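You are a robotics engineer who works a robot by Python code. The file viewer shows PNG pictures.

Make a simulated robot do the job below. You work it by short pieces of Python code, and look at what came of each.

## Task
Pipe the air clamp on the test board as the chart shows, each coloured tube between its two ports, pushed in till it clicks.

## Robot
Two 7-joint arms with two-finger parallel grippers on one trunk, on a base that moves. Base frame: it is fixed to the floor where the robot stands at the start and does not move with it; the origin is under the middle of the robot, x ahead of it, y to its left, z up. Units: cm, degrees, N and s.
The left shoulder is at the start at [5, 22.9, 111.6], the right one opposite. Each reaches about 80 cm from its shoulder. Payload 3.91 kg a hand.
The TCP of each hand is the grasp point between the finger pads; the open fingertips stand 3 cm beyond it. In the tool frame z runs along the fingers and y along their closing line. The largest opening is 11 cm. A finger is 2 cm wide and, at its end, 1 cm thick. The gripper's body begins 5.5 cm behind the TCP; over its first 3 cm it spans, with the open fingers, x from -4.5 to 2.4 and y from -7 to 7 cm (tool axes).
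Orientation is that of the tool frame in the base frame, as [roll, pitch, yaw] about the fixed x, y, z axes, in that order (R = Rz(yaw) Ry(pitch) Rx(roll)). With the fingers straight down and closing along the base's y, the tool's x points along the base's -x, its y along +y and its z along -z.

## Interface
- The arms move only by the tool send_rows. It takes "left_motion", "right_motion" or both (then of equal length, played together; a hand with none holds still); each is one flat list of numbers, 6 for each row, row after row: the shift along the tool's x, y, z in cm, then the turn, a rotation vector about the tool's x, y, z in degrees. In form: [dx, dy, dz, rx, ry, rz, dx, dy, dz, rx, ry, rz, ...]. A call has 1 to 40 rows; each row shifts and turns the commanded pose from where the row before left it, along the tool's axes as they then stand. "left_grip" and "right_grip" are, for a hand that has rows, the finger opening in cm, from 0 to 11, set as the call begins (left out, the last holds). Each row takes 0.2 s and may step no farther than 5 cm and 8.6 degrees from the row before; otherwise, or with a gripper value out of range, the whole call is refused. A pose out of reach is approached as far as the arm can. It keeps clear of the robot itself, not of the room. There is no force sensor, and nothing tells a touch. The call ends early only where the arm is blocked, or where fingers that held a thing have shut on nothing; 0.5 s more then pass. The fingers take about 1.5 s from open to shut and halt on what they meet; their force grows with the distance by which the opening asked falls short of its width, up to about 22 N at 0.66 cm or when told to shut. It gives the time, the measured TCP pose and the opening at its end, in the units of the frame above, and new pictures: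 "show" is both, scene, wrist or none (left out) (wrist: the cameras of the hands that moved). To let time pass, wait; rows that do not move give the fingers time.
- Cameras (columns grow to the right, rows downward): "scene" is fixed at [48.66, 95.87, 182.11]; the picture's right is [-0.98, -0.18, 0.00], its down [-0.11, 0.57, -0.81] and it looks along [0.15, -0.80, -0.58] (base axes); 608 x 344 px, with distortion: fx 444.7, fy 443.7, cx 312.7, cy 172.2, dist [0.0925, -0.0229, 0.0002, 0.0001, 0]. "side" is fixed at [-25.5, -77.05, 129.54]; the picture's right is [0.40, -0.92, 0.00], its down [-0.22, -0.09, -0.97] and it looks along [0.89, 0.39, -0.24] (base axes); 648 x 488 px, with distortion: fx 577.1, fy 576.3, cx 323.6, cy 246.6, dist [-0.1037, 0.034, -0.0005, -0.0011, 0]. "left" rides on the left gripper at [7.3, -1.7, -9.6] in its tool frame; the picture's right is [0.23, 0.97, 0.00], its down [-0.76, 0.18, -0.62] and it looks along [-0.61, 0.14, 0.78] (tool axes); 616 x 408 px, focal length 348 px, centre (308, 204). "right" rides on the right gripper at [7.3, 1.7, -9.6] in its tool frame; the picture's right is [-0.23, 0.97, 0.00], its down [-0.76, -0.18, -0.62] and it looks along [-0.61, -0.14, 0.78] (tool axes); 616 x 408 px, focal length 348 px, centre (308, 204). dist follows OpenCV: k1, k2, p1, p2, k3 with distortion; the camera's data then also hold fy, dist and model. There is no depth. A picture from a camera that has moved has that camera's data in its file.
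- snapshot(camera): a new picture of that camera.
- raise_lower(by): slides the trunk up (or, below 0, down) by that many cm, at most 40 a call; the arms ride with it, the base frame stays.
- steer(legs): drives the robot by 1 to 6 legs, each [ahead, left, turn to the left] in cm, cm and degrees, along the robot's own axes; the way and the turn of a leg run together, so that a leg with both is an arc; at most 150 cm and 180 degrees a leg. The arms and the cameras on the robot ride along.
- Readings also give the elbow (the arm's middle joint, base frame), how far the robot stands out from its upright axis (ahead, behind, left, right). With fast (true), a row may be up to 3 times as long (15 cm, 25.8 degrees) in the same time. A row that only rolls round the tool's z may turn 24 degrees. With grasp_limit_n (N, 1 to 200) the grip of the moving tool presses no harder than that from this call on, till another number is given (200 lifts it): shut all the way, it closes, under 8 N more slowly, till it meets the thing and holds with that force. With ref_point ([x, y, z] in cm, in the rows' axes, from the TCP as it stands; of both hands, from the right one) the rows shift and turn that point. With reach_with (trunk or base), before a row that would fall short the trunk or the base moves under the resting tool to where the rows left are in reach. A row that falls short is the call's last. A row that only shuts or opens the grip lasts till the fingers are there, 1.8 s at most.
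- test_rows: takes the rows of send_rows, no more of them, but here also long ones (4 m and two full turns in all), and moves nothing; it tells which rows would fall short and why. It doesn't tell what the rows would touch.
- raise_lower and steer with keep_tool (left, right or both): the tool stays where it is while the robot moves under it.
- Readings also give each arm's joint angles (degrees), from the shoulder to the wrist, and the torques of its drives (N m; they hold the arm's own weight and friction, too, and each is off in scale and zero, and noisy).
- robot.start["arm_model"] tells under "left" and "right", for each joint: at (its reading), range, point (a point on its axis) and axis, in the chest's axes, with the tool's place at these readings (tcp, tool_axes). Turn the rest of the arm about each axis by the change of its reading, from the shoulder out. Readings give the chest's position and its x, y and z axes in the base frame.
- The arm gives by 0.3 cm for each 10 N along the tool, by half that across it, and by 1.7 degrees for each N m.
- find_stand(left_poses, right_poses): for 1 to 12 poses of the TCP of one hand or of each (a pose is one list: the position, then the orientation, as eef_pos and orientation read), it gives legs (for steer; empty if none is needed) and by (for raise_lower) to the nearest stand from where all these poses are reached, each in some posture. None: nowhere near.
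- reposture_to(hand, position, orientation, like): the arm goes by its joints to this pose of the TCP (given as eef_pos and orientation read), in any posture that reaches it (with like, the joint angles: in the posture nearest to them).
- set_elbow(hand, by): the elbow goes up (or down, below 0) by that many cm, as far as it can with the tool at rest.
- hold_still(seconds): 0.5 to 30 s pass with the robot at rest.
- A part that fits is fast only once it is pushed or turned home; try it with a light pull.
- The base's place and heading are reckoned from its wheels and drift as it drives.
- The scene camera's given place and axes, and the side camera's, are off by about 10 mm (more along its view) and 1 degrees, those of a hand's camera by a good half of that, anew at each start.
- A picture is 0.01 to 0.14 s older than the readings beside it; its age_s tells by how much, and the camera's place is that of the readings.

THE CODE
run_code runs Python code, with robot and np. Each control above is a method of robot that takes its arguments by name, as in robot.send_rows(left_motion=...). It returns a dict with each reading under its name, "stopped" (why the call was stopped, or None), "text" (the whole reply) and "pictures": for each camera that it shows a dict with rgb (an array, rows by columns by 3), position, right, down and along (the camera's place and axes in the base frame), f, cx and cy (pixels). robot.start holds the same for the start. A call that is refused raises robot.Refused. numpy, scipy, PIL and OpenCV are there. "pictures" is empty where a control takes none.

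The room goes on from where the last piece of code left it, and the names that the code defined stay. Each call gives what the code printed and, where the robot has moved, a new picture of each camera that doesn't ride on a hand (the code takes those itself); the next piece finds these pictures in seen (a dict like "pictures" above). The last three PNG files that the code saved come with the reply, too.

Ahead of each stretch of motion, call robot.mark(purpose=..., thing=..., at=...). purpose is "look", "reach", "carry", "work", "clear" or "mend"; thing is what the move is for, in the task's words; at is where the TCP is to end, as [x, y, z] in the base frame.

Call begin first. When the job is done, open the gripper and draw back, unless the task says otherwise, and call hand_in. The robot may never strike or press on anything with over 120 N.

Request:
begin()

```text
The code runs in /workdir/runs/start0.
t: 0.0
left_eef_pos: [34.82, 5.57, 122.15]
left_orientation: [-180.0, 0.0, 179.9]
left_gripper_width: 11.0
left_joint angles: [120.8, 20.2, -71.6, 91.6, -57.1, 115.2, -96.2]
left_joint torques: [14.71, 0.33, 6.7, -3.93, -0.08, -0.1, 0.06]
left_elbow: [30.43, 31.9, 127.71]
right_eef_pos: [28.55, -30.21, 121.0]
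right_orientation: [-180.0, -0.1, 180.0]
right_gripper_width: 11.0
right_joint angles: [3.2, 126.2, 34.8, 111.4, -40.6, 104.7, -141.0]
right_joint torques: [5.34, 6.56, 2.79, -3.24, 0.1, 0.04, 0.01]
right_elbow: [5.68, -47.19, 130.73]
trunk travel left (down, up): [-33.6, 16.7]
robot x, y, heading: [0.07, 0.02, -0.2]
stands out: [39.3, 29.5, 38.5, 54.7]
chest position: [0.1, 0.09, 111.67]
chest axes: [[1.0, 0.0, 0.0], [0.0, 1.0, 0.0], [0.0, 0.0, 1.0]]
at 0 s; pictures: scene, side
```

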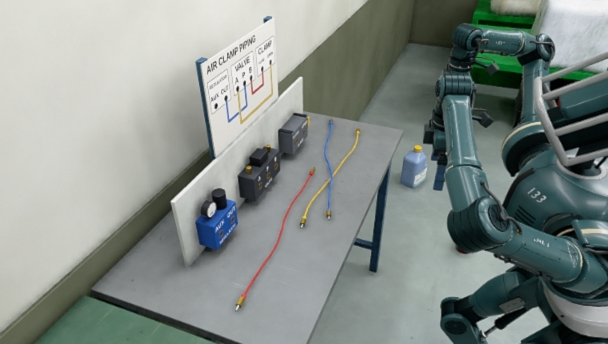

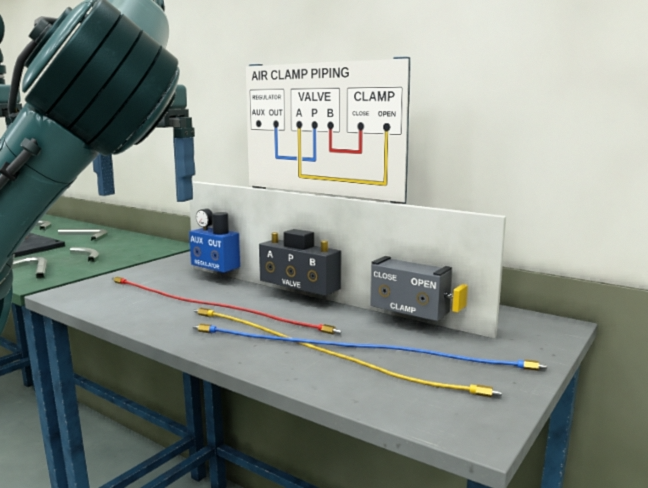

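```python
import cv2, pickle
from PIL import Image
print(robot.start.keys())
print(robot.start['arm_model'])
P={}
for c in ['scene','side','left','right']:
    r=robot.snapshot(camera=c)
    p=r['pictures'][c]; P[c]=p
    print(c,{k:(v if k!='rgb' else v.shape) for k,v in p.items()})
def save(p,name,box=None,s=2):
    im=Image.fromarray(p['rgb'] if isinstance(p,dict) else p)
    if box: im=im.crop(box)
    im=im.resize((int(im.width*s),int(im.height*s)),Image.BICUBIC); im.save(name)
save(P['side'],'a.png',(90,40,570,420),3)
save(P['scene'],'b.png',(160,0,420,330),4)
Image.fromarray(np.vstack([P['left']['rgb'],P['right']['rgb']])).save('c.png')
print(r['text'])
```

```text
dict_keys(['stopped', 'text', 't', 'left_eef_pos', 'left_orientation', 'left_gripper_width', 'left_joint angles', 'left_joint torques', 'left_elbow', 'right_eef_pos', 'right_orientation', 'right_gripper_width', 'right_joint angles', 'right_joint torques', 'right_elbow', 'trunk travel left (down, up)', 'robot x, y, heading', 'stands out', 'chest position', 'chest axes', 'pictures', 'arm_model'])
{'left': {'at': [120.75, 20.24, -71.62, 91.59, -57.1, 115.16, -96.24], 'range': [[-66.0, 170.0], [-23.0, 147.0], [-147.0, 147.0], [2.0, 144.0], [-164.0, 164.0], [-115.0, 115.0], [-172.0, 172.0]], 'point': [[5.0, 16.46, 0.0], [5.0, 22.9, 0.0], [12.5, 26.12, 4.46], [30.24, 31.85, 15.75], [32.8, 23.85, 20.82], [34.81, 5.5, 29.5], [34.81, 5.5, 24.0]], 'axis': [[0.0, -1.0, 0.0], [-0.5113, 0.0, 0.8594], [-0.8063, -0.346, -0.4797], [0.579, -0.2959, -0.7597], [-0.0985, 0.8996, -0.4255], [0.994, 0.1089, 0.0001], [-0.0002, 0.0003, 1.0]], 'slides': [False, False, False, False, False, False, False], 'tcp': [34.82, 5.49, 10.5], 'tool_axes': [[-1.0, -0.0002, -0.0002], [-0.0002, 1.0, -0.0003], [0.0002, -0.0003, -1.0]]}, 'right':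 {'at': [3.18, 126.23, 34.78, 111.41, -40.64, 104.74, -141.01], 'range': [[-66.0, 170.0], [-23.0, 147.0], [-147.0, 147.0], [2.0, 144.0], [-164.0, 164.0], [-115.0, 115.0], [-172.0, 172.0]], 'point': [[5.0, -16.46, 0.0], [5.0, -22.9, 0.0], [4.7, -30.4, 5.49], [5.57, -47.23, 19.3], [13.31, -42.65, 23.22], [28.64, -30.24, 28.41], [28.64, -30.24, 22.91]], 'axis': [[0.0, -1.0, 0.0], [-0.9985, 0.0, -0.0554], [-0.0328, -0.8066, 0.5902], [-0.6063, 0.4855, 0.6299], [0.7517, 0.6084, 0.2546], [-0.6291, 0.7773, 0.0], [0.0001, 0.0001, -1.0]], 'slides': [False, False, False, False, False, False, False], 'tcp': [28.64, -30.23, 9.41], 'tool_axes': [[-1.0, 0.0, -0.0001], [0.0, 1.0, 0.0001], [0.0001, 0.0001, -1.0]]}}
scene {'position': array([ 48.66,  95.87, 182.11]), 'right': array([-0.9835, -0.1809,  0.    ]), 'down': array([-0.1057,  0.5748, -0.8114]), 'along': array([ 0.1468, -0.798 , -0.5845]), 'f': 444.7, 'cx': 312.7, 'cy': 172.2, 'fy': 443.7, 'dist': array([ 0.0925, -0.0229,  0.0002,  0.0001,  0.    ]), 'model': 'radial', 'age_s': 0.037, 'rgb': (344, 608, 3)}
side {'position': array([-25.5 , -77.05, 129.54]), 'right': array([ 0.3994, -0.9168,  0.    ]), 'down': array([-0.2172, -0.0946, -0.9715]), 'along': array([ 0.8907,  0.388 , -0.2369]), 'f': 577.1, 'cx': 323.6, 'cy': 246.6, 'fy': 576.3, 'dist': array([-0.1037,  0.034 , -0.0005, -0.0011,  0.    ]), 'model': 'radial', 'age_s': 0.042, 'rgb': (488, 648, 3)}
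left {'position': array([ 27.56,   3.81, 131.73]), 'right': array([-2.283e-01,  9.736e-01,  7.000e-04]), 'down': array([0.7612, 0.178 , 0.6237]), 'along': array([ 0.6071,  0.143 , -0.7817]), 'f': 347.7, 'cx': 308.0, 'cy': 204.0, 'age_s': 0.038, 'rgb': (408, 616, 3)}
right {'position': array([ 21.31, -28.49, 130.5 ]), 'right': array([2.260e-01, 9.741e-01, 7.000e-04]), 'down': array([ 0.7612, -0.1771,  0.6239]), 'along': array([ 0.6079, -0.1404, -0.7814]), 'f': 347.7, 'cx': 308.0, 'cy': 204.0, 'age_s': 0.028, 'rgb': (408, 616, 3)}
taken
at 0 s; pictures: a.png, b.png, c.png
```

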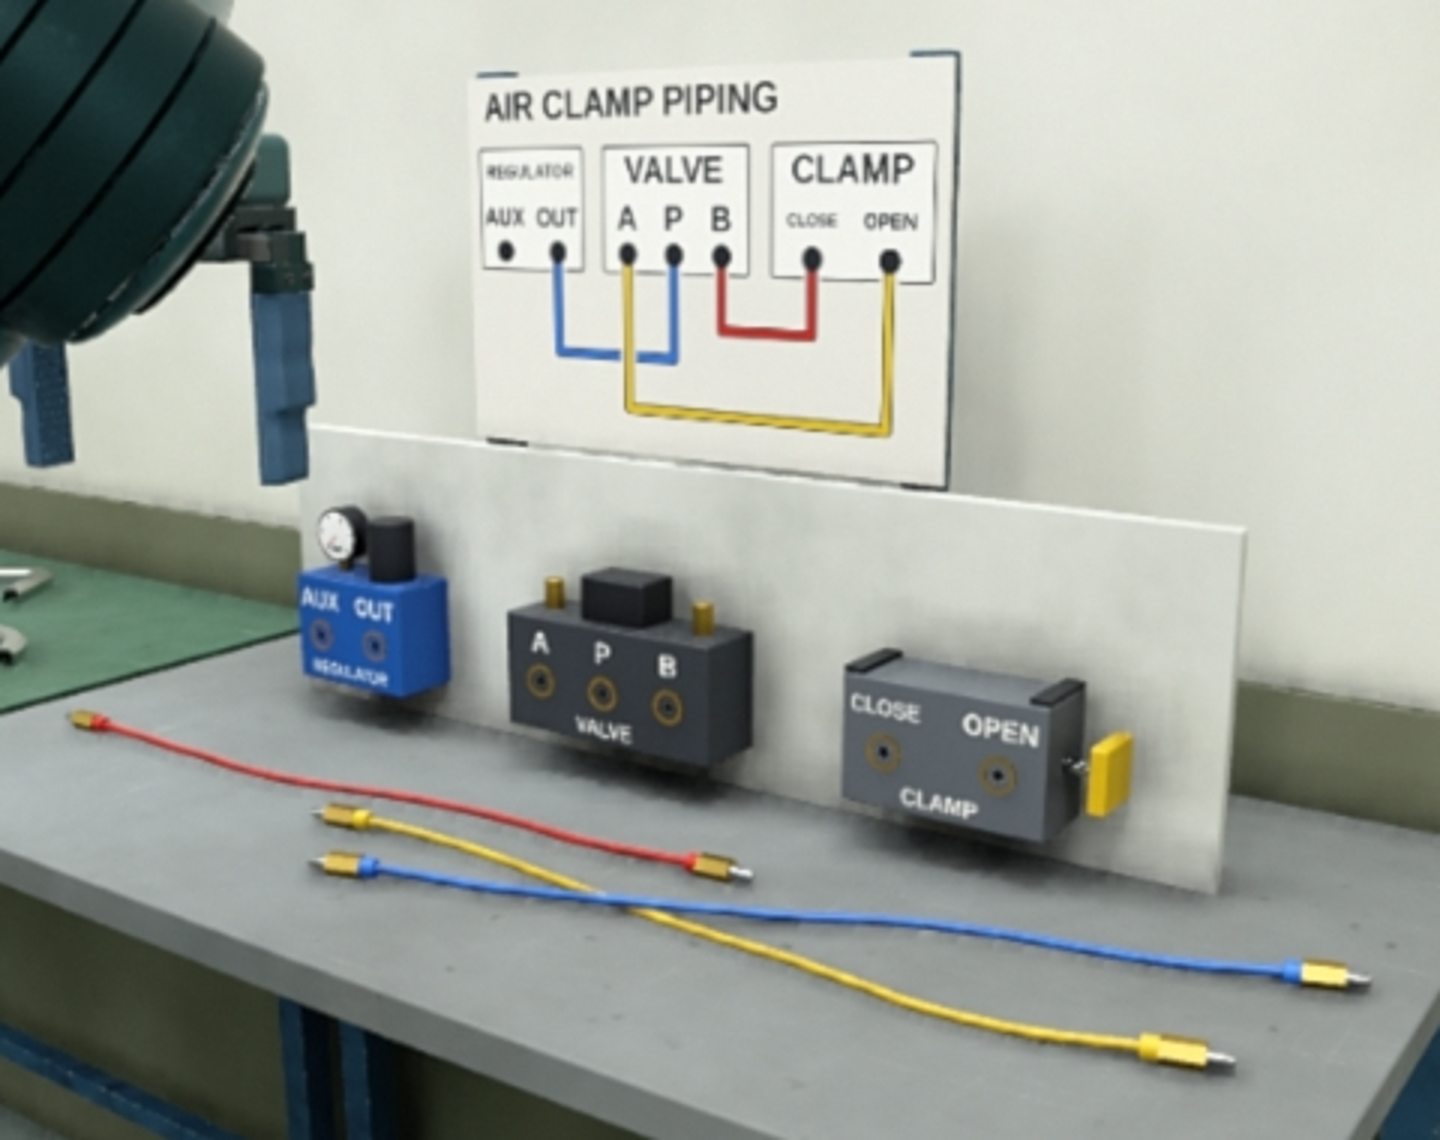

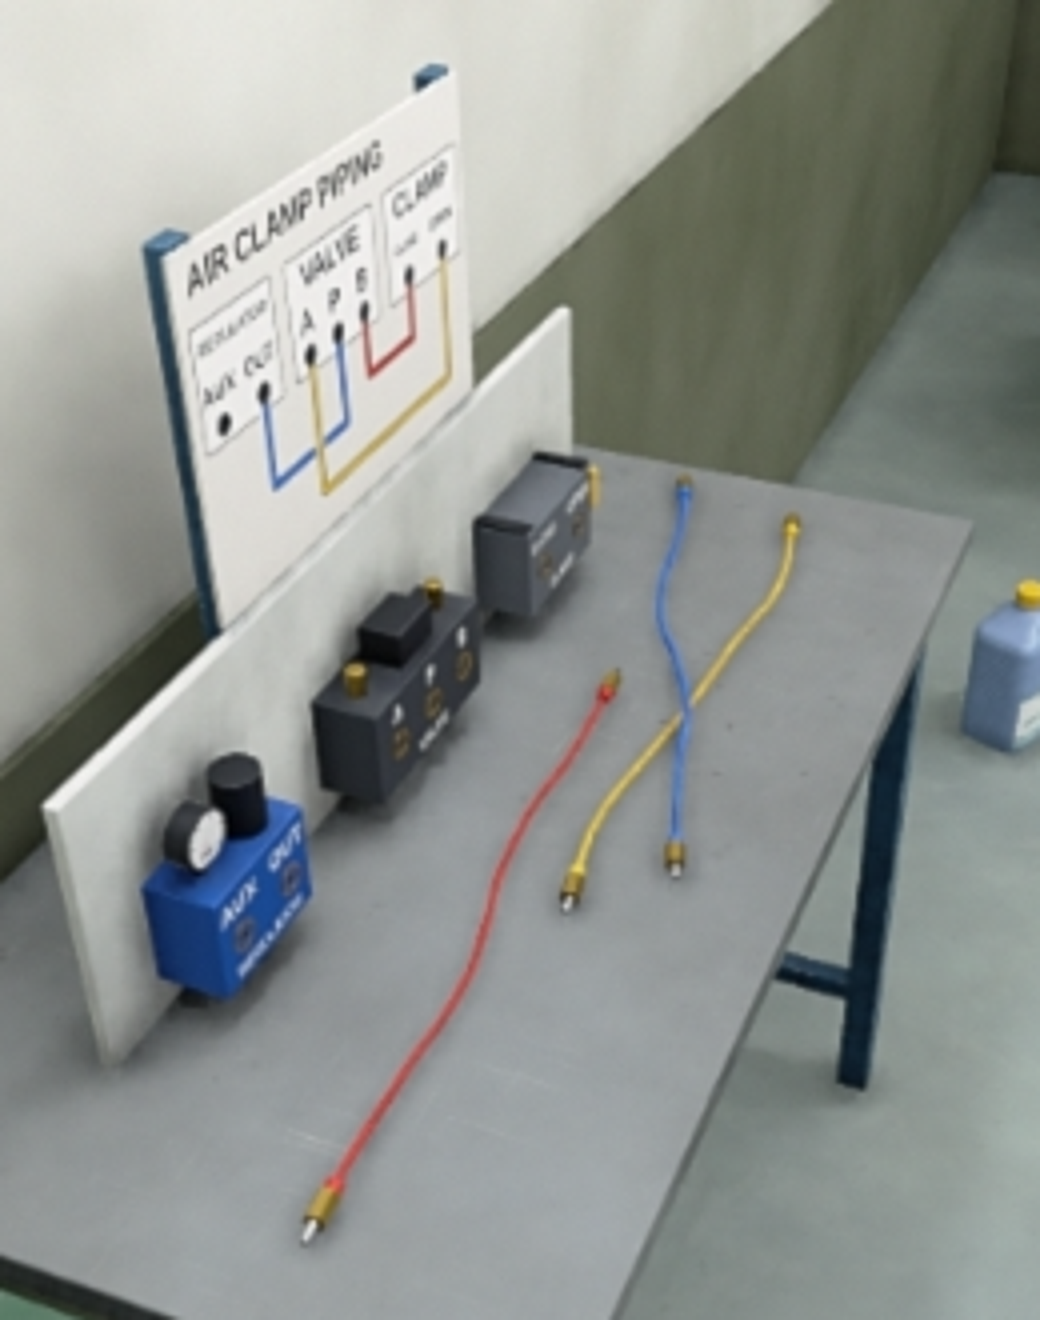

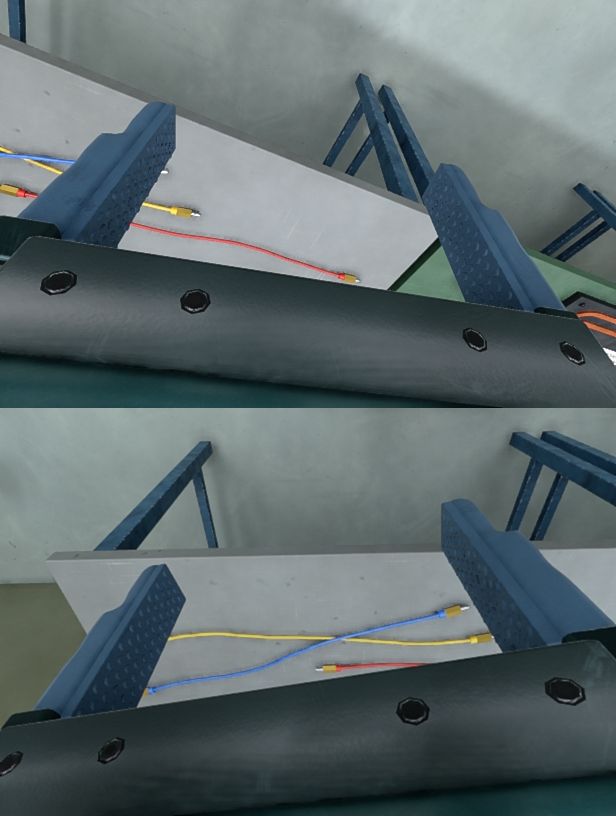

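```python
from scipy.spatial.transform import Rotation as Rot
from scipy.optimize import least_squares
np.set_printoptions(precision=2,suppress=True,linewidth=160)
def Kd(p):
    return np.array([[p['f'],0,p['cx']],[0,p.get('fy',p['f']),p['cy']],[0,0,1.]]), np.array(p.get('dist',np.zeros(5)),float)
def Rc(p):
    M=np.array([p['right'],p['down'],p['along']],float).T
    u,_,vt=np.linalg.svd(M); return u@vt
def ray(p,uv):
    K,d=Kd(p); x=cv2.undistortPoints(np.array([[uv]],float),K,d)[0,0]
    v=Rc(p)@np.array([x[0],x[1],1.]); return np.array(p['position'],float),v/np.linalg.norm(v)
def proj(p,X):
    K,d=Kd(p); X=np.atleast_2d(np.array(X,float)); Xc=(X-p['position'])@Rc(p)
    o=cv2.projectPoints(Xc,np.zeros(3),np.zeros(3),K,d)[0][:,0]
    return o if len(o)>1 else o[0]
def tri(obs):
    A=np.zeros((3,3));b=np.zeros(3)
    for p,uv in obs:
        o,v=ray(p,uv);M=np.eye(3)-np.outer(v,v);A+=M;b+=M@o
    X=np.linalg.solve(A,b); return X,[proj(p,X)-np.array(uv) for p,uv in obs]
def onz(p,uv,z):
    o,v=ray(p,uv); return o+v*(z-o[2])/v[2]
sd=lambda x,y:((x+.5)/3-.5+90,(y+.5)/3-.5+40)
sc=lambda x,y:((x+.5)/4-.5+160,(y+.5)/4-.5)
pts={'AUX':((321,634),(245,934)),'OUT':((374,645),(291,877)),'A':((540,681),(401,744)),'P':((602,693),(434,703)),'B':((667,707),(464,665)),'CLOSE':((883,752),(545,569)),'OPEN':((998,776),(579,526)),
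'redL':((82,719),(321,1210)),'redR':((714,867),(612,680)),'yelL':((339,816),(572,884)),'yelR':((1183,1052),(792,522)),'bluL':((342,864),(675,855)),'bluR':((1325,975),(685,484)),
'boardTR':((1243,529),(568,308)),'cAUX':((505,250),(224,424)),'cOPEN':((890,261),(442,249)),'cyel1':((630,408),(325,492)),'cyel2':((886,431),(447,376))}
for k,(a,b) in pts.items():
    X,e=tri([(P['side'],sd(*a)),(P['scene'],sc(*b))]);print(k,X,e)
print('tableFR',tri([(P['side'],(506,477)),(P['scene'],(403,130))]))
for uv in [(25,297),(597,323),(506,477)]: print(onz(P['side'],uv,78))
print(tri([(P['right'],(453,610-408)),(P['side'],sd(342,864)),(P['scene'],sc(675,855))]))
print(tri([(P['right'],(480,638-408)),(P['left'],(185,212)),(P['side'],sd(339,816)),(P['scene'],sc(572,884))]))
```

```text
AUX [91.24  9.04 93.8 ] [array([-0.34,  0.4 ]), array([-0.21, -0.41])]
OUT [89.96  2.78 93.83] [array([-0.21,  0.25]), array([-0.12, -0.25])]
A [ 86.58 -14.64  93.57] [array([-0.25,  0.33]), array([-0.12, -0.27])]
P [ 85.39 -20.56  93.62] [array([-0.23,  0.32]), array([-0.1 , -0.24])]
B [ 84.27 -26.45  93.58] [array([-0.1 ,  0.14]), array([-0.04, -0.1 ])]
CLOSE [ 80.9  -43.89  93.27] [array([-0.5 ,  0.75]), array([-0.16, -0.46])]
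OPEN [ 79.27 -52.25  93.24] [array([-0.34,  0.54]), array([-0.1, -0.3])]
redL [80.52 26.23 87.24] [array([ 0.13, -0.11]), array([0.09, 0.14])]
redR [ 72.72 -35.29  86.98] [array([ 0.68, -0.89]), array([0.25, 0.54])]
yelL [70.71 -7.11 87.06] [array([ 0.88, -0.91]), array([0.44, 0.72])]
yelR [ 59.4  -67.73  86.51] [array([ 0.72, -1.07]), array([0.17, 0.45])]
bluL [ 63.33 -12.41  86.85] [array([ 0.55, -0.56]), array([0.26, 0.4 ])]
bluR [ 71.78 -73.97  86.52] [array([ 0.34, -0.53]), array([0.07, 0.24])]
boardTR [ 82.93 -66.08 109.85] [array([-0.55,  1.07]), array([-0.08, -0.57])]
cAUX [ 94.78  -7.7  125.59] [array([-0.53,  1.1 ]), array([-0.23, -1.04])]
cOPEN [ 88.26 -41.23 125.37] [array([-0.55,  1.32]), array([-0.09, -0.89])]
cyel1 [ 92.6  -19.52 113.94] [array([-0.56,  1.01]), array([-0.22, -0.83])]
cyel2 [ 88.51 -41.15 113.85] [array([-0.48,  0.96]), array([-0.12, -0.64])]
tableFR (array([ 40.44, -73.63,  84.93]), [array([ 1.86, -2.61]), array([0.41, 0.84])])
[79.25 60.63 78.  ]
[121.83 -86.93  78.  ]
[ 49.94 -72.92  78.  ]
(array([ 62.62, -12.93,  86.22]), [array([2.83, 8.39]), array([0.82, 4.  ]), array([2.63, 1.09])])
(array([69.97, -7.9 , 86.21]), [array([3.97, 6.63]), array([-0.05,  2.5 ]), array([2.14, 4.47]), array([3.23, 1.37])])
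at 0 s; pictures: none, as the robot has not moved
```

```python
AM=robot.start['arm_model']
def fk(h,q,allp=False):
    m=AM[h];R=np.eye(3);t=np.zeros(3);ps=[]
    for i in range(7):
        a=np.array(m['axis'][i]);a=a/np.linalg.norm(a);p=np.array(m['point'][i])
        ps.append(R@p+t)
        Ri=Rot.from_rotvec(a*np.radians(q[i]-m['at'][i])).as_matrix()
        t=t+R@(p-Ri@p);R=R@Ri
    o=(R@np.array(m['tcp'])+t,R@np.array(m['tool_axes']).T)
    return o+(ps,) if allp else o
def ik(h,p,R,q0,wmid=0.003,w0=0.01):
    rg=np.array(AM[h]['range']);mid=rg.mean(1)
    def f(q):
        pp,RR=fk(h,q);return np.r_[pp-p,np.degrees(Rot.from_matrix(RR@R.T).as_rotvec())*.5,w0*(q-q0),wmid*(q-mid)]
    s=least_squares(f,np.clip(q0,rg[:,0]+1.1,rg[:,1]-1.1),bounds=(rg[:,0]+1,rg[:,1]-1));return s.x,np.linalg.norm(s.fun[:6])
def Rtool(az,tilt):
    # plug (tool -x) points along azimuth az; fingers lean forward by tilt
    a=np.radians(az);t=np.radians(tilt);d=np.array([np.cos(a),np.sin(a),0]);Z=np.array([0,0,1.])
    z=d*np.sin(t)-Z*np.cos(t);x=-d*np.cos(t)-Z*np.sin(t);return np.array([x,np.cross(z,x),z]).T
# board-frame targets (n,u,z,az)
T={'left':[('redL',74,41.2,89,88),('B',85,-9.8,96,0),('bluL',64.5,0,89,105),('OUT',85,20,96,0),('yelL',70.7,6.6,89,90),('A',85,2.3,96,0)],
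'right':[('redR',78.1,-20.7,89,-85),('CLOSE',85,-27.5,96,0),('bluR',84.6,-58.8,89,-80),('P',85,-3.8,96,0),('yelR',71.3,-55,89,-80),('OPEN',85,-36,96,0)]}
for n0,u0,dz in [(24,-9,0),(24,-9,10),(28,-9,10)]:
    print('stand',n0,u0,dz)
    for h in T:
        q=np.array(AM[h]['at'])
        for nm,n_,u_,z_,az in T[h]:
            p1=np.array([n_-n0,u_-u0,z_-111.67-dz]);R1=Rtool(az,20);p0,R0=fk(h,q);rv=Rot.from_matrix(R1@R0.T).as_rotvec()
            for s in np.linspace(0,1,6)[1:]:
                q,e=ik(h,p0+(p1-p0)*s,Rot.from_rotvec(rv*s).as_matrix()@R0,q)
            print(h,nm,q.round(),round(e,2),fk(h,q,True)[2][3]+[n0,u0,111.67+dz])
save(P['scene'],'a.png',(380,0,608,344),3)
```

```text
stand 24 -9 0
left redL [  82.   64.  -88.   79. -112.   90.  -75.] 0.01 [ 44.45  40.78 109.68]
left B [  92.    4.  -89.   60. -106.   81. -123.] 0.02 [ 60.05  13.96 112.78]
left bluL [ 88.  20. -97.  99. -91. 103.   5.] 0.01 [ 58.8   22.62 110.59]
left OUT [  95.   45.  -93.   78.  -98.   74. -146.] 0.02 [ 52.16  34.53 113.39]
left yelL [  87.   28.  -95.   95. -101.  102.  -23.] 0.01 [ 57.22  26.79 110.06]
left A [  95.   23.  -94.   75. -101.   77. -127.] 0.01 [ 58.13  24.44 114.1 ]
right redR [-65. 146.  56. 102. -85.  72. -34.] 11.63 [ 53.6  -47.86 121.9 ]
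right CLOSE [ -65.  146.   56.   86.  -83.   57. -131.] 2.68 [ 53.6  -47.86 121.92]
right bluR [-65. 146.  18.  58. -59.  55. -93.] 2.9 [ 53.41 -48.71 120.96]
right P [ -65.  146.   66.  104.  -93.   51. -110.] 18.3 [ 53.56 -47.72 122.21]
right yelR [-48. 134.  15.  94. -82.  56. -69.] 0.01 [ 46.57 -53.95 124.71]
right OPEN [ -60.  146.   43.   79.  -70.   52. -145.] 0.03 [ 52.7  -48.1  123.52]
stand 24 -9 10
left redL [  72.   59.  -91.   73. -114.   77.  -73.] 0.01 [ 45.64  39.59 116.33]
left B [  83.    3.  -94.   58. -111.   72. -121.] 0.02 [ 59.83  13.47 117.84]
left bluL [  76.   18. -100.   93. -103.   97.    3.] 0.01 [ 58.1   21.75 114.13]
left OUT [  87.   44.  -99.   76. -102.   62. -143.] 0.02 [ 52.61  34.03 120.02]
left yelL [  76.   26.  -98.   89. -110.   94.  -24.] 0.01 [ 56.89  25.65 114.64]
left A [  87.   22. -100.   73. -106.   66. -124.] 0.01 [ 58.38  23.84 119.85]
right redR [-65. 146.  44. 105. -89.  57. -31.] 15.57 [ 53.6  -48.08 131.56]
right CLOSE [ -65.  146.   42.   93.  -87.   40. -124.] 6.16 [ 53.59 -48.12 131.5 ]
right bluR [-65. 146.   9.  70. -60.  38. -85.] 7.82 [ 53.28 -48.97 130.82]
right P [ -65.  146.   55.  107.  -98.   41. -106.] 21.07 [ 53.6  -47.88 131.88]
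right yelR [-65. 138.  15.  88. -85.  44. -62.] 0.01 [ 51.1  -52.14 129.85]
right OPEN [ -65.  146.   35.   84.  -76.   37. -139.] 2.55 [ 53.56 -48.29 131.31]
stand 28 -9 10
left redL [  70.   67.  -90.   84. -116.   77.  -69.] 0.01 [ 46.26  41.58 116.87]
left B [  83.    8.  -94.   71. -114.   75. -112.] 0.02 [ 63.71  16.15 117.55]
left bluL [  73.   20.  -98.  102. -105.  100.    9.] 0.01 [ 61.4   22.81 112.77]
left OUT [  87.   50. -100.   88. -105.   63. -137.] 0.02 [ 54.2   36.56 120.17]
left yelL [  73.   29.  -96.   99. -113.   97.  -18.] 0.01 [ 59.78  27.33 113.43]
left A [  87.   27. -100.   85. -110.   69. -116.] 0.01 [ 61.42  26.32 119.87]
right redR [-65. 146.  44. 110. -90.  59. -26.] 13.97 [ 57.6  -48.08 131.55]
right CLOSE [ -65.  146.   42.   97.  -92.   42. -118.] 3.81 [ 57.59 -48.12 131.51]
right bluR [-65. 146.   7.  73. -61.  38. -83.] 5.11 [ 57.25 -49.03 130.79]
right P [ -65.  146.   56.  111. -100.   43. -101.] 19.45 [ 57.6  -47.87 131.9 ]
right yelR [-61. 132.  13.  97. -95.  45. -55.] 0.01 [ 52.42 -54.52 130.4 ]
right OPEN [ -65.  146.   34.   89.  -81.   37. -132.] 0.02 [ 57.47 -48.32 131.49]
at 0 s; pictures: a.png
```

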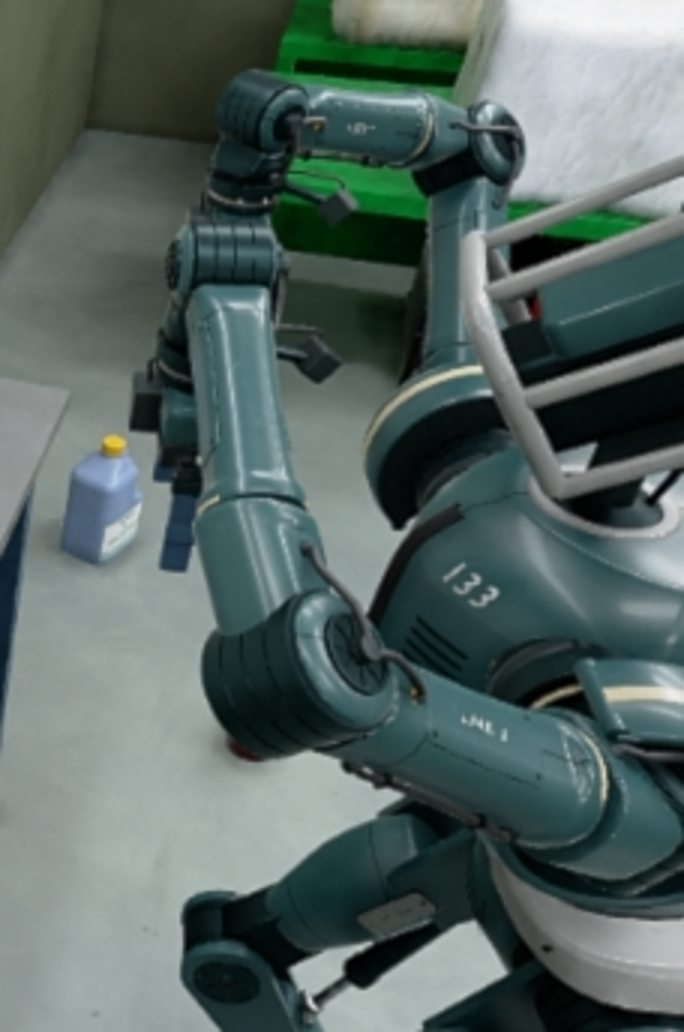

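```python
P0=dict(P)
robot.mark(purpose='reach',thing='red tube',at=[59.0,-15.0,122.1])
r=robot.steer(legs=[[24.0,-11.3,-10.8]])
print(r['text'])
LOG=[]
def snap(c,r=None):
    global last
    p=robot.snapshot(camera=c)['pictures'][c];p=dict(p);p['cam']=c
    if c in('left','right'):
        p['tcp']=np.array(last[c+'_eef_pos']);p['R']=Rot.from_euler('xyz',last[c+'_orientation'],degrees=True).as_matrix();p['w']=last[c+'_gripper_width']
    p['id']=len(LOG);LOG.append(p);return p
last=r
a=snap('left');b=snap('right');print(a['id'],b['id'])
save(a['rgb'][::-1,::-1],'a.png');save(b['rgb'][::-1,::-1],'b.png')
```

```text
t: 2.2
left_eef_pos: [58.5, -14.75, 122.1]
left_orientation: [180.0, 0.1, 169.3]
left_gripper_width: 11.0
left_joint angles: [120.8, 20.2, -71.6, 91.6, -57.1, 115.2, -96.2]
left_joint torques: [14.71, 0.31, 6.87, -4.08, -0.07, -0.05, 0.06]
left_elbow: [59.11, 12.04, 127.49]
right_eef_pos: [45.82, -48.59, 120.94]
right_orientation: [180.0, 0.0, 169.2]
right_gripper_width: 11.0
right_joint angles: [3.2, 126.2, 34.8, 111.4, -40.6, 104.7, -141.0]
right_joint torques: [5.42, 6.79, 2.85, -3.26, 0.11, 0.03, 0.0]
right_elbow: [19.91, -61.14, 130.71]
trunk travel left (down, up): [-33.6, 16.7]
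robot x, y, heading: [22.61, -13.75, -10.9]
stands out: [39.3, 29.5, 38.4, 54.7]
chest position: [23.2, -13.65, 111.67]
chest axes: [[0.9823, -0.1875, -0.0003], [0.1875, 0.9823, 0.0002], [0.0002, -0.0002, 1.0]]
0 1
at 2 s; pictures: scene, side, a.png, b.png
```

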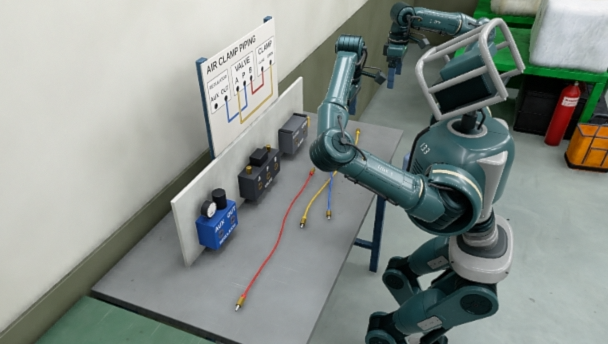

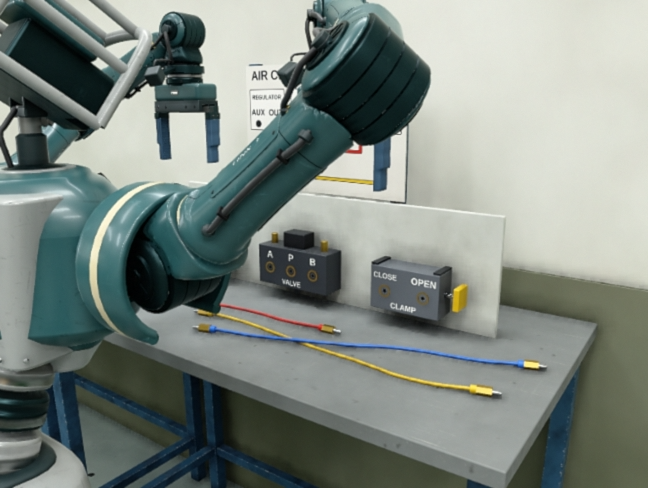

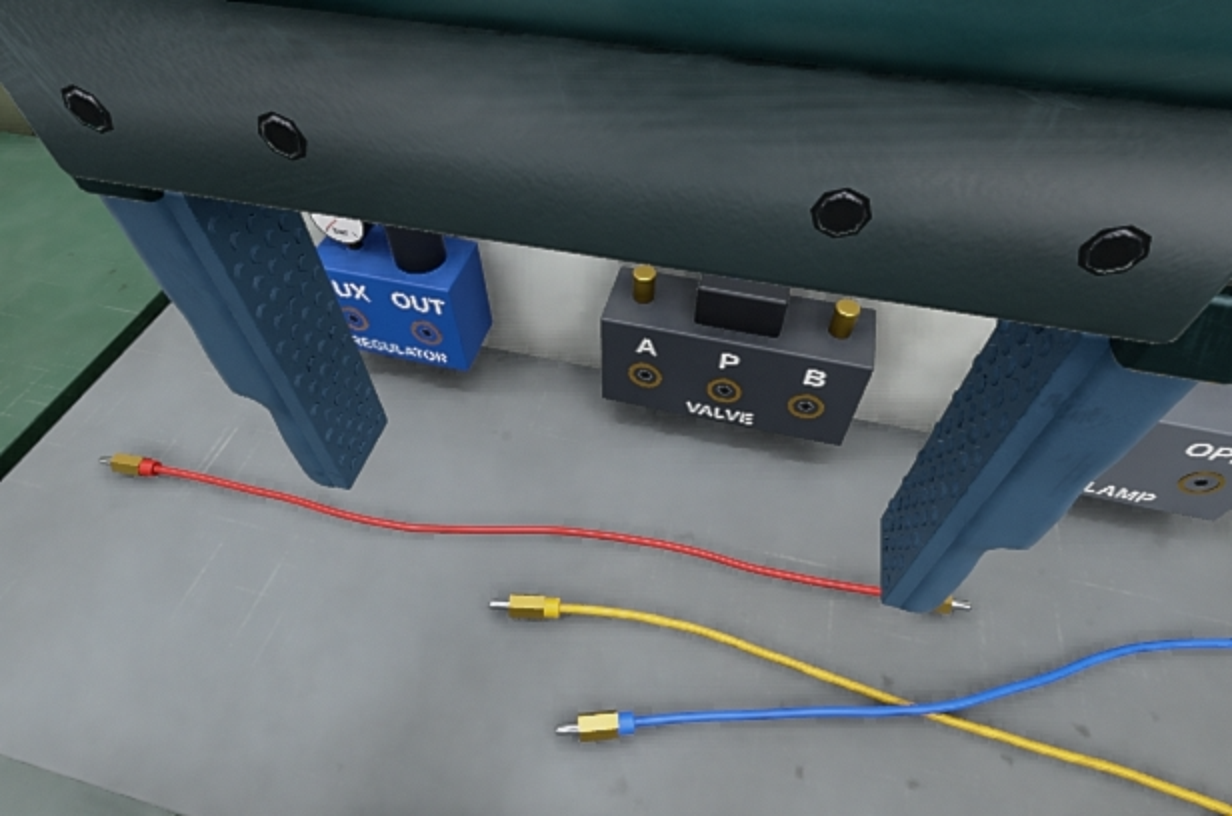

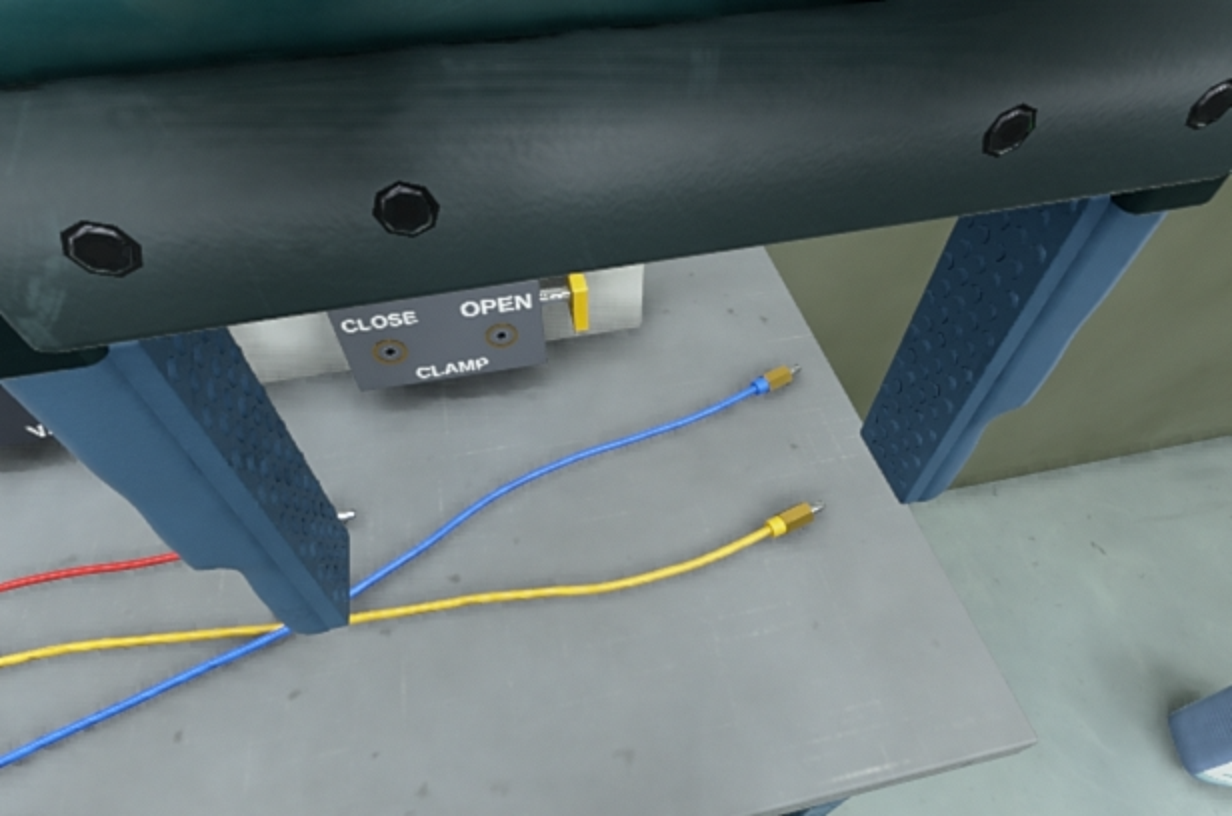

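```python
from PIL import ImageDraw
for c in ('scene','side'):
    p=dict(P0[c]);p['cam']=c;p['id']=len(LOG);LOG.append(p)
fl=lambda x,y,s=2:(615-((x+.5)/s-.5),407-((y+.5)/s-.5))
def montage(items,name,h=24,s=8,cols=4,mark=False):
    W=2*h*s;rows=(len(items)+cols-1)//cols;M=Image.new('RGB',(W*min(cols,len(items)),W*rows))
    for i,(p,uv,lab) in enumerate(items):
        x0=int(round(uv[0]))-h;y0=int(round(uv[1]))-h
        im=Image.fromarray(p['rgb']).crop((x0,y0,x0+2*h,y0+2*h)).resize((W,W),Image.BICUBIC);d=ImageDraw.Draw(im)
        st=10 if h<=40 else 20
        for x in range(x0,x0+2*h):
            if x%st==0: X=(x-x0+.5)*s;d.line([X,0,X,8],fill='lime');d.text((X+2,8),str(x),fill='lime')
        for y in range(y0,y0+2*h):
            if y%st==0: Y=(y-y0+.5)*s;d.line([0,Y,8,Y],fill='lime');d.text((10,Y-5),str(y),fill='lime')
        d.text((W//2-20,W-14),lab,fill='magenta')
        if mark:
            X=(uv[0]-x0+.5)*s;Y=(uv[1]-y0+.5)*s;d.line([X-6,Y,X+6,Y],fill='red');d.line([X,Y-6,X,Y+6],fill='red')
        M.paste(im,((i%cols)*W,(i//cols)*W))
    M.save(name)
montage([(LOG[0],fl(128,465),'redL'),(LOG[0],fl(526,606),'yelL'),(LOG[0],fl(596,726),'bluL'),(LOG[1],fl(778,378),'bluR'),(LOG[1],fl(796,517),'yelR'),(LOG[3],sd(1183,1052),'yelR'),(LOG[3],sd(1325,975),'bluR'),(LOG[3],sd(714,867),'redR')],'a.png')
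montage([(LOG[0],fl(645,375),'A'),(LOG[0],fl(806,406),'B'),(LOG[0],fl(1201,482),'OPEN'),(LOG[0],fl(426,332),'OUT')],'b.png',mark=True)
print(tri([(LOG[0],fl(1201,482)),(LOG[1],fl(501,335))]))
print(tri([(LOG[0],fl(971,606)),(LOG[1],fl(355,515))]))
for k,uv in [('redL',(126,464)),('yelL',(526,606)),('bluL',(598,726))]: print(k,onz(LOG[0],fl(*uv),86.8))
for k,uv in [('bluR',(778,378)),('yelR',(797,517))]: print(k,onz(LOG[1],fl(*uv),86.8))
for k,uv in [('A',(645,375)),('P',(724,390)),('B',(806,406)),('OUT',(426,332)),('OPEN',(1201,482))]: print(k,onz(LOG[0],fl(*uv),93.5))
for p in LOG[:2]: print(p['R'].T@(p['position']-p['tcp']), (p['R'].T@Rc(p)).T.round(4).tolist())
```

```text
(array([ 77.42, -53.06,  91.99]), [array([ 1.4 , -3.12]), array([0.12, 2.92])])
(array([ 70.79, -38.64,  85.33]), [array([ 1.22, -4.06]), array([-0.02,  3.96])])
redL [79.73 24.35 86.8 ]
yelL [69.52 -8.2  86.8 ]
bluL [ 62.14 -13.48  86.8 ]
bluR [ 67.85 -73.28  86.8 ]
yelR [ 56.14 -67.45  86.8 ]
A [ 84.69 -15.8   93.5 ]
P [ 83.49 -21.51  93.5 ]
B [ 82.24 -27.21  93.5 ]
OUT [88.43  1.18 93.5 ]
OPEN [ 76.91 -52.02  93.5 ]
[ 7.29 -1.62 -9.83] [[0.2259, 0.9742, -0.0015], [-0.7627, 0.1759, -0.6224], [-0.606, 0.1417, 0.7827]]
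[ 7.41  1.63 -9.48] [[-0.2277, 0.9737, -0.0009], [-0.7616, -0.1787, -0.6229], [-0.6067, -0.1412, 0.7823]]
at 2 s; pictures: a.png, b.png
```

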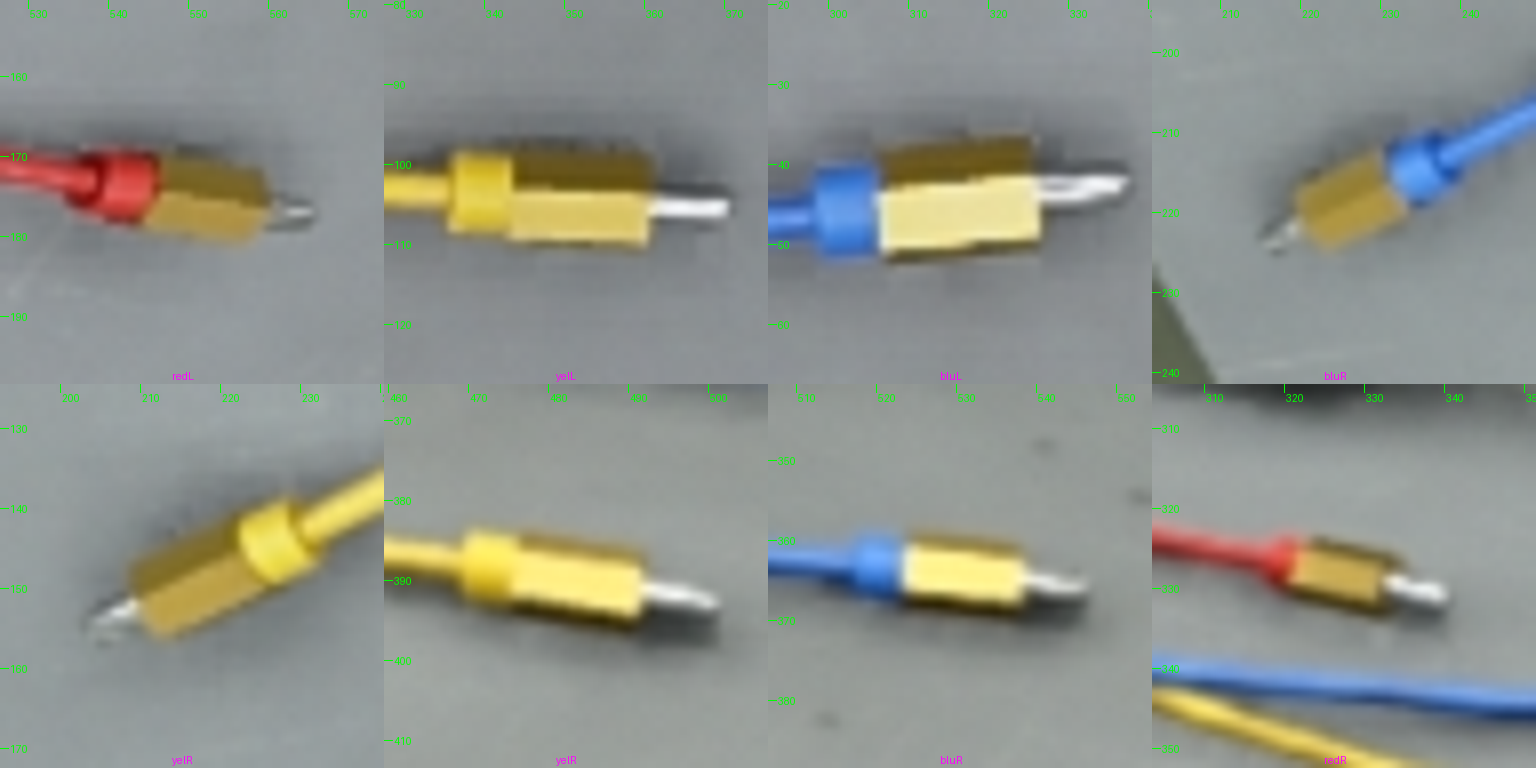

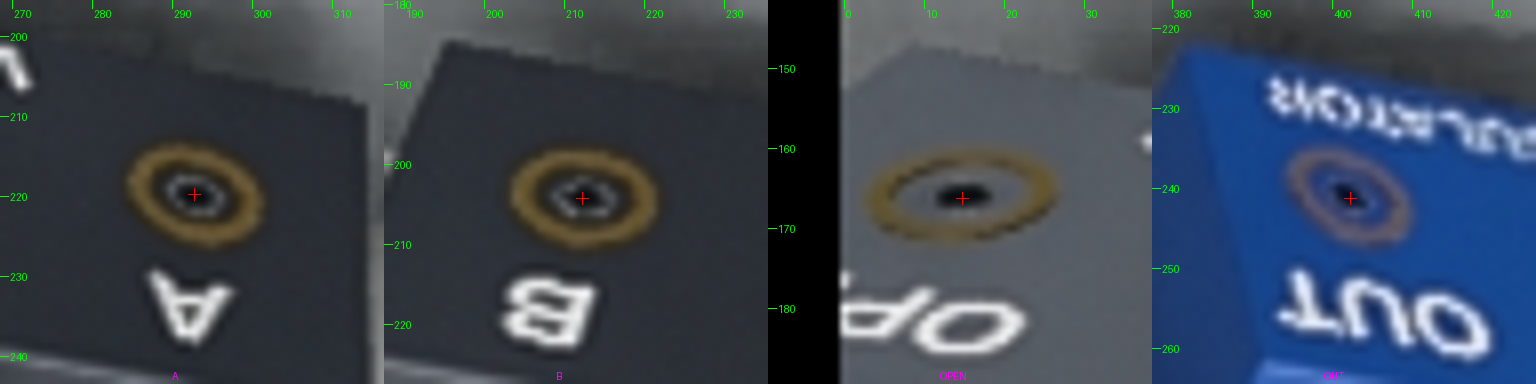

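```python
MOUNT={}
for h in('left','right'):
    R0=Rot.from_euler('xyz',robot.start[h+'_orientation'],degrees=True).as_matrix()
    print(R0.T@(P0[h]['position']-np.array(robot.start[h+'_eef_pos'])),(R0.T@Rc(P0[h])).T.round(4).tolist())
for h,s in(('left',-1),('right',1)):
    t=np.array([7.27,1.70*s,-9.57]);al=np.array([-.607,-.142*s,.7819]);rt=np.array([-.2276*s,.9738,0]);M=np.array([rt,np.cross(al,rt),al]).T
    u,_,vt=np.linalg.svd(M);MOUNT[h]=(t,u@vt)
def tproj(h,X,m=None):
    t,R=m or MOUNT[h];Xc=(np.atleast_2d(X)-t)@R;o=Xc[:,:2]/Xc[:,2:]*347.7+[308,204];return o if len(o)>1 else o[0]
it=[]
for h,p in(('left',LOG[0]),('right',LOG[1])):
    for y in(-5.5,5.5):
        print(h,y,tproj(h,[[1,y,3],[-1,y,3],[1,y,-2],[-1,y,-2]]).tolist())
        it.append((p,tproj(h,[0,y,2.5]),h+str(y)))
montage(it,'a.png',h=60,s=6,cols=2)
```

```text
[ 7.26 -1.77 -9.58] [[0.23, 0.9732, -0.0007], [-0.7608, 0.1793, -0.6237], [-0.6068, 0.144, 0.7817]]
[ 7.26  1.72 -9.49] [[-0.226, 0.9741, -0.0011], [-0.7601, -0.1771, -0.6252], [-0.6093, -0.1404, 0.7804]]
left -5.5 [[171.8405811613833, 104.73950766881414], [172.33049575473913, 150.1629110812661], [113.89885552506246, 180.47782713325782], [121.33692807967572, 234.13559384550558]]
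left 5.5 [[440.44962796221745, 161.75158644605392], [420.3437782083975, 198.3450624918089], [488.63996720436603, 247.22634543810983], [457.0711240592942, 287.10496038060234]]
right -5.5 [[175.55037203778255, 161.75158644605392], [195.6562217916025, 198.3450624918089], [127.36003279563397, 247.22634543810983], [158.9288759407058, 287.10496038060234]]
right 5.5 [[444.1594188386167, 104.73950766881414], [443.6695042452609, 150.1629110812661], [502.10114447493754, 180.47782713325782], [494.6630719203243, 234.13559384550558]]
at 2 s; pictures: a.png
```

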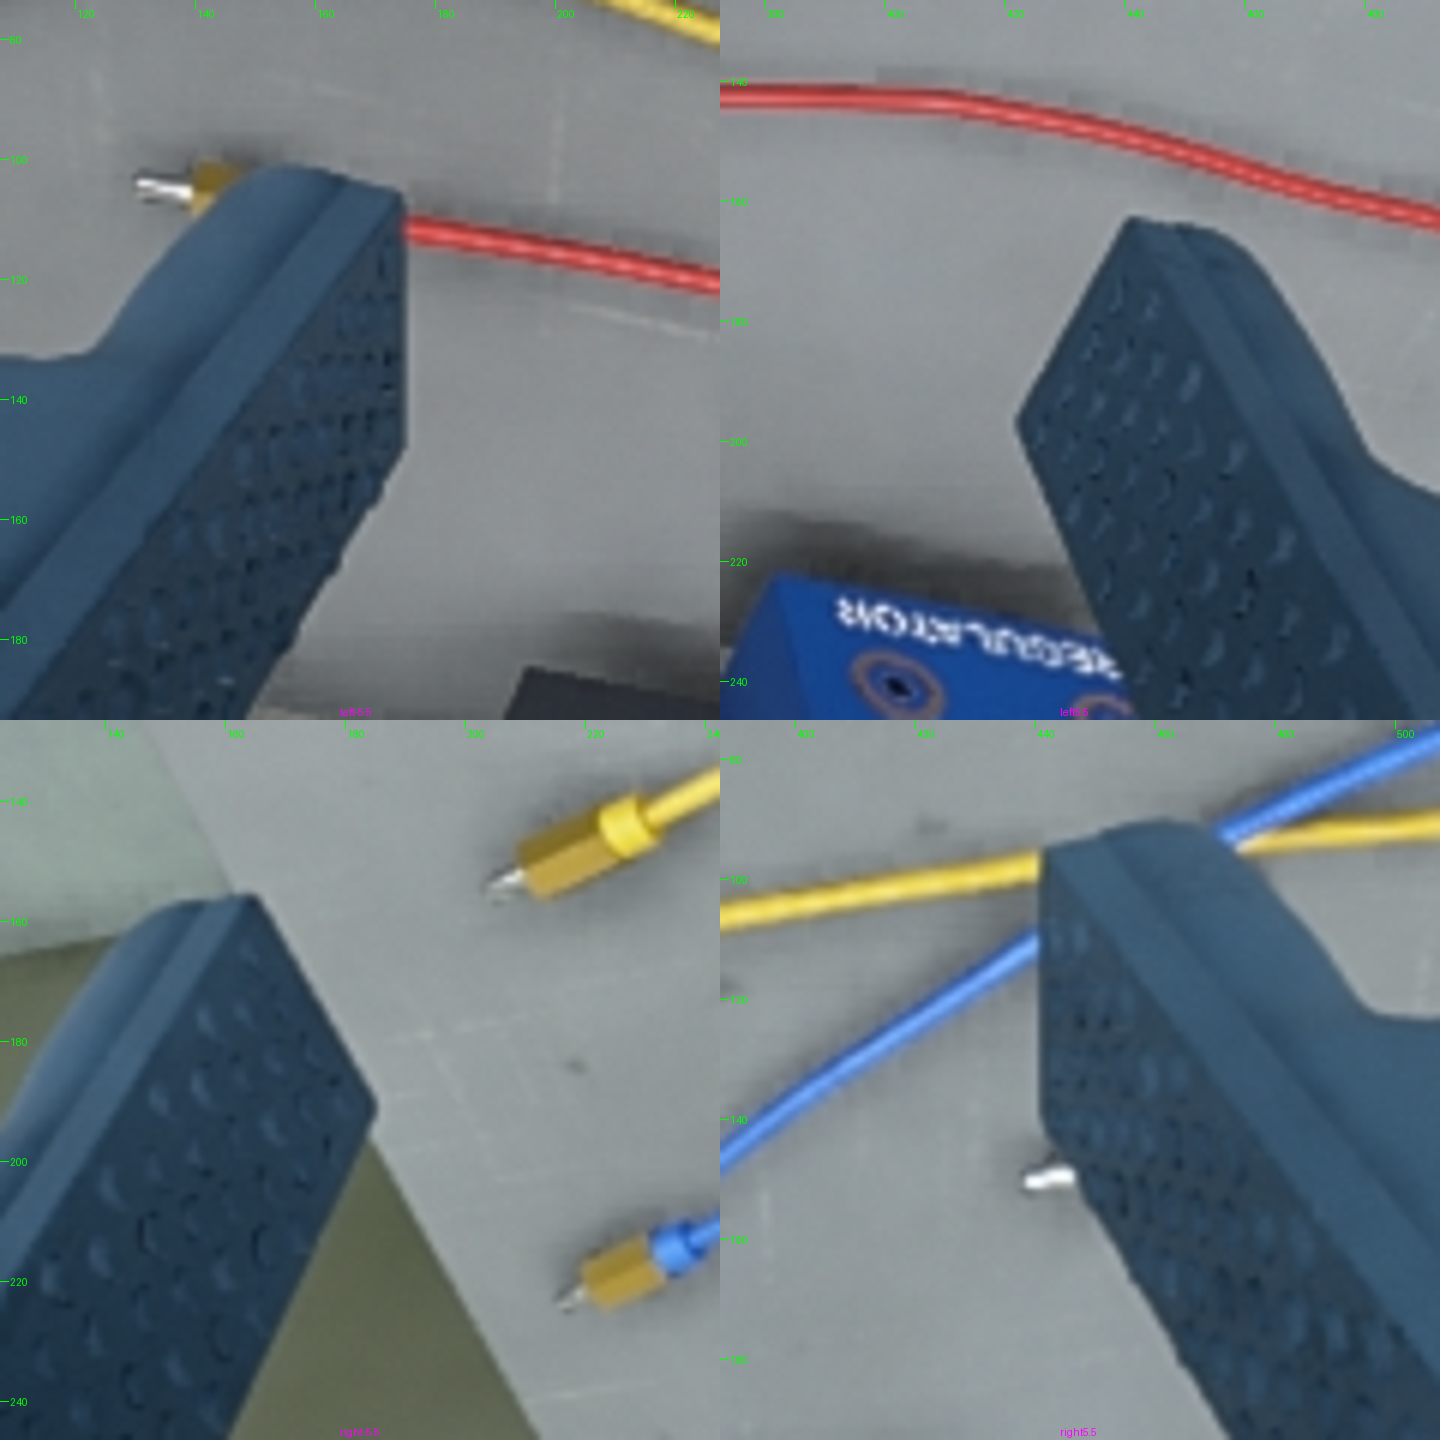

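```python
from scipy.interpolate import PchipInterpolator
def pose(h,r=None):
    r=r or last
    return np.array(r[h+'_eef_pos'],float),Rot.from_euler('xyz',r[h+'_orientation'],degrees=True).as_matrix()
def campose(p):
    t,M=MOUNT[p['cam']];R=Rc(p)@M.T;return p['position']-R@t,R
def path(start,wps,v=3.6,w=7.5,n=None):
    ps=np.array([start[0]]+[x[0] for x in wps],float);R0=start[1]
    rv=np.array([np.zeros(3)]+[Rot.from_matrix(x[1]@R0.T).as_rotvec() for x in wps])
    d=np.maximum(np.linalg.norm(np.diff(ps,axis=0),axis=1)/v,np.degrees(np.linalg.norm(np.diff(rv,axis=0),axis=1))/w)+1e-4
    s=np.r_[0,np.cumsum(d)];f=PchipInterpolator(s,np.c_[ps,rv])
    N=n or max(2,int(np.ceil(s[-1]))+2)
    while True:
        k=np.arange(N);vel=np.minimum(1,np.minimum(k+1,N-k)/3.);ss=np.r_[0,np.cumsum(vel)]/vel.sum()*s[-1]
        Q=f(ss);out=[(q[:3],Rot.from_rotvec(q[3:]).as_matrix()@R0) for q in Q]
        rows=np.array([np.r_[a[1].T@(b[0]-a[0]),np.degrees(Rot.from_matrix(a[1].T@b[1]).as_rotvec())] for a,b in zip(out,out[1:])])
        if n or (np.linalg.norm(rows[:,:3],axis=1).max()<4.9 and np.linalg.norm(rows[:,3:],axis=1).max()<8.5): return rows
        N+=1
def azt(R):
    y=R[:,1];az=np.degrees(np.arctan2(y[1],y[0]))-90
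    d=dirv(az);return np.array([az,np.degrees(np.arctan2(R[:,2]@d,-R[2,2])),np.degrees(np.arcsin(y[2]))])
def dirv(az): return np.array([np.cos(np.radians(az)),np.sin(np.radians(az)),0])
Z=np.array([0,0,1.])
def rep(h):
    p,R=pose(h);print(h,'t',last['t'],'stopped',last['stopped'],'tcp',p,'az,tilt,roll',azt(R),'w',last[h+'_gripper_width'],'\n  q',last[h+'_joint angles'],'tq',last[h+'_joint torques'],'elbow',last[h+'_elbow'],'chest',last['chest position'])
def send(h,rows,grip=None,**kw):
    global last
    a={h+'_motion':[float(x) for x in np.ravel(rows)]}
    if grip is not None:a[h+'_grip']=grip
    last=robot.send_rows(**a,**kw);rep(h);return last
def test(h,rows): print(len(rows),robot.test_rows(**{h+'_motion':[float(x) for x in np.ravel(rows)]})['text'])
def view(p,name='a.png',s=2): save(p['rgb'][::-1,::-1],name,s=s)
a=onz(LOG[0],(565.5,177),86.6);b=onz(LOG[0],(538,173.3),86.6);print(a,b,np.degrees(np.arctan2(*(a-b)[1::-1])),np.linalg.norm(a-b))
st=campose(LOG[0]);print(st[0],azt(st[1]))
R1=Rtool(70,20);pg=np.array([79.9,24.6,86.6])-R1[:,2]*2.5+Z*7
rows=path(st,[(pg,R1)]);test('left',rows)
```

```text
[80.1  26.76 86.6 ] [79.59 22.13 86.6 ] 83.74539574340754 4.665827033210846
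[ 58.48 -14.67 122.35] [-10.8    0.01   0.06]
17 every row is in reach
at 2 s; pictures: scene, side
```

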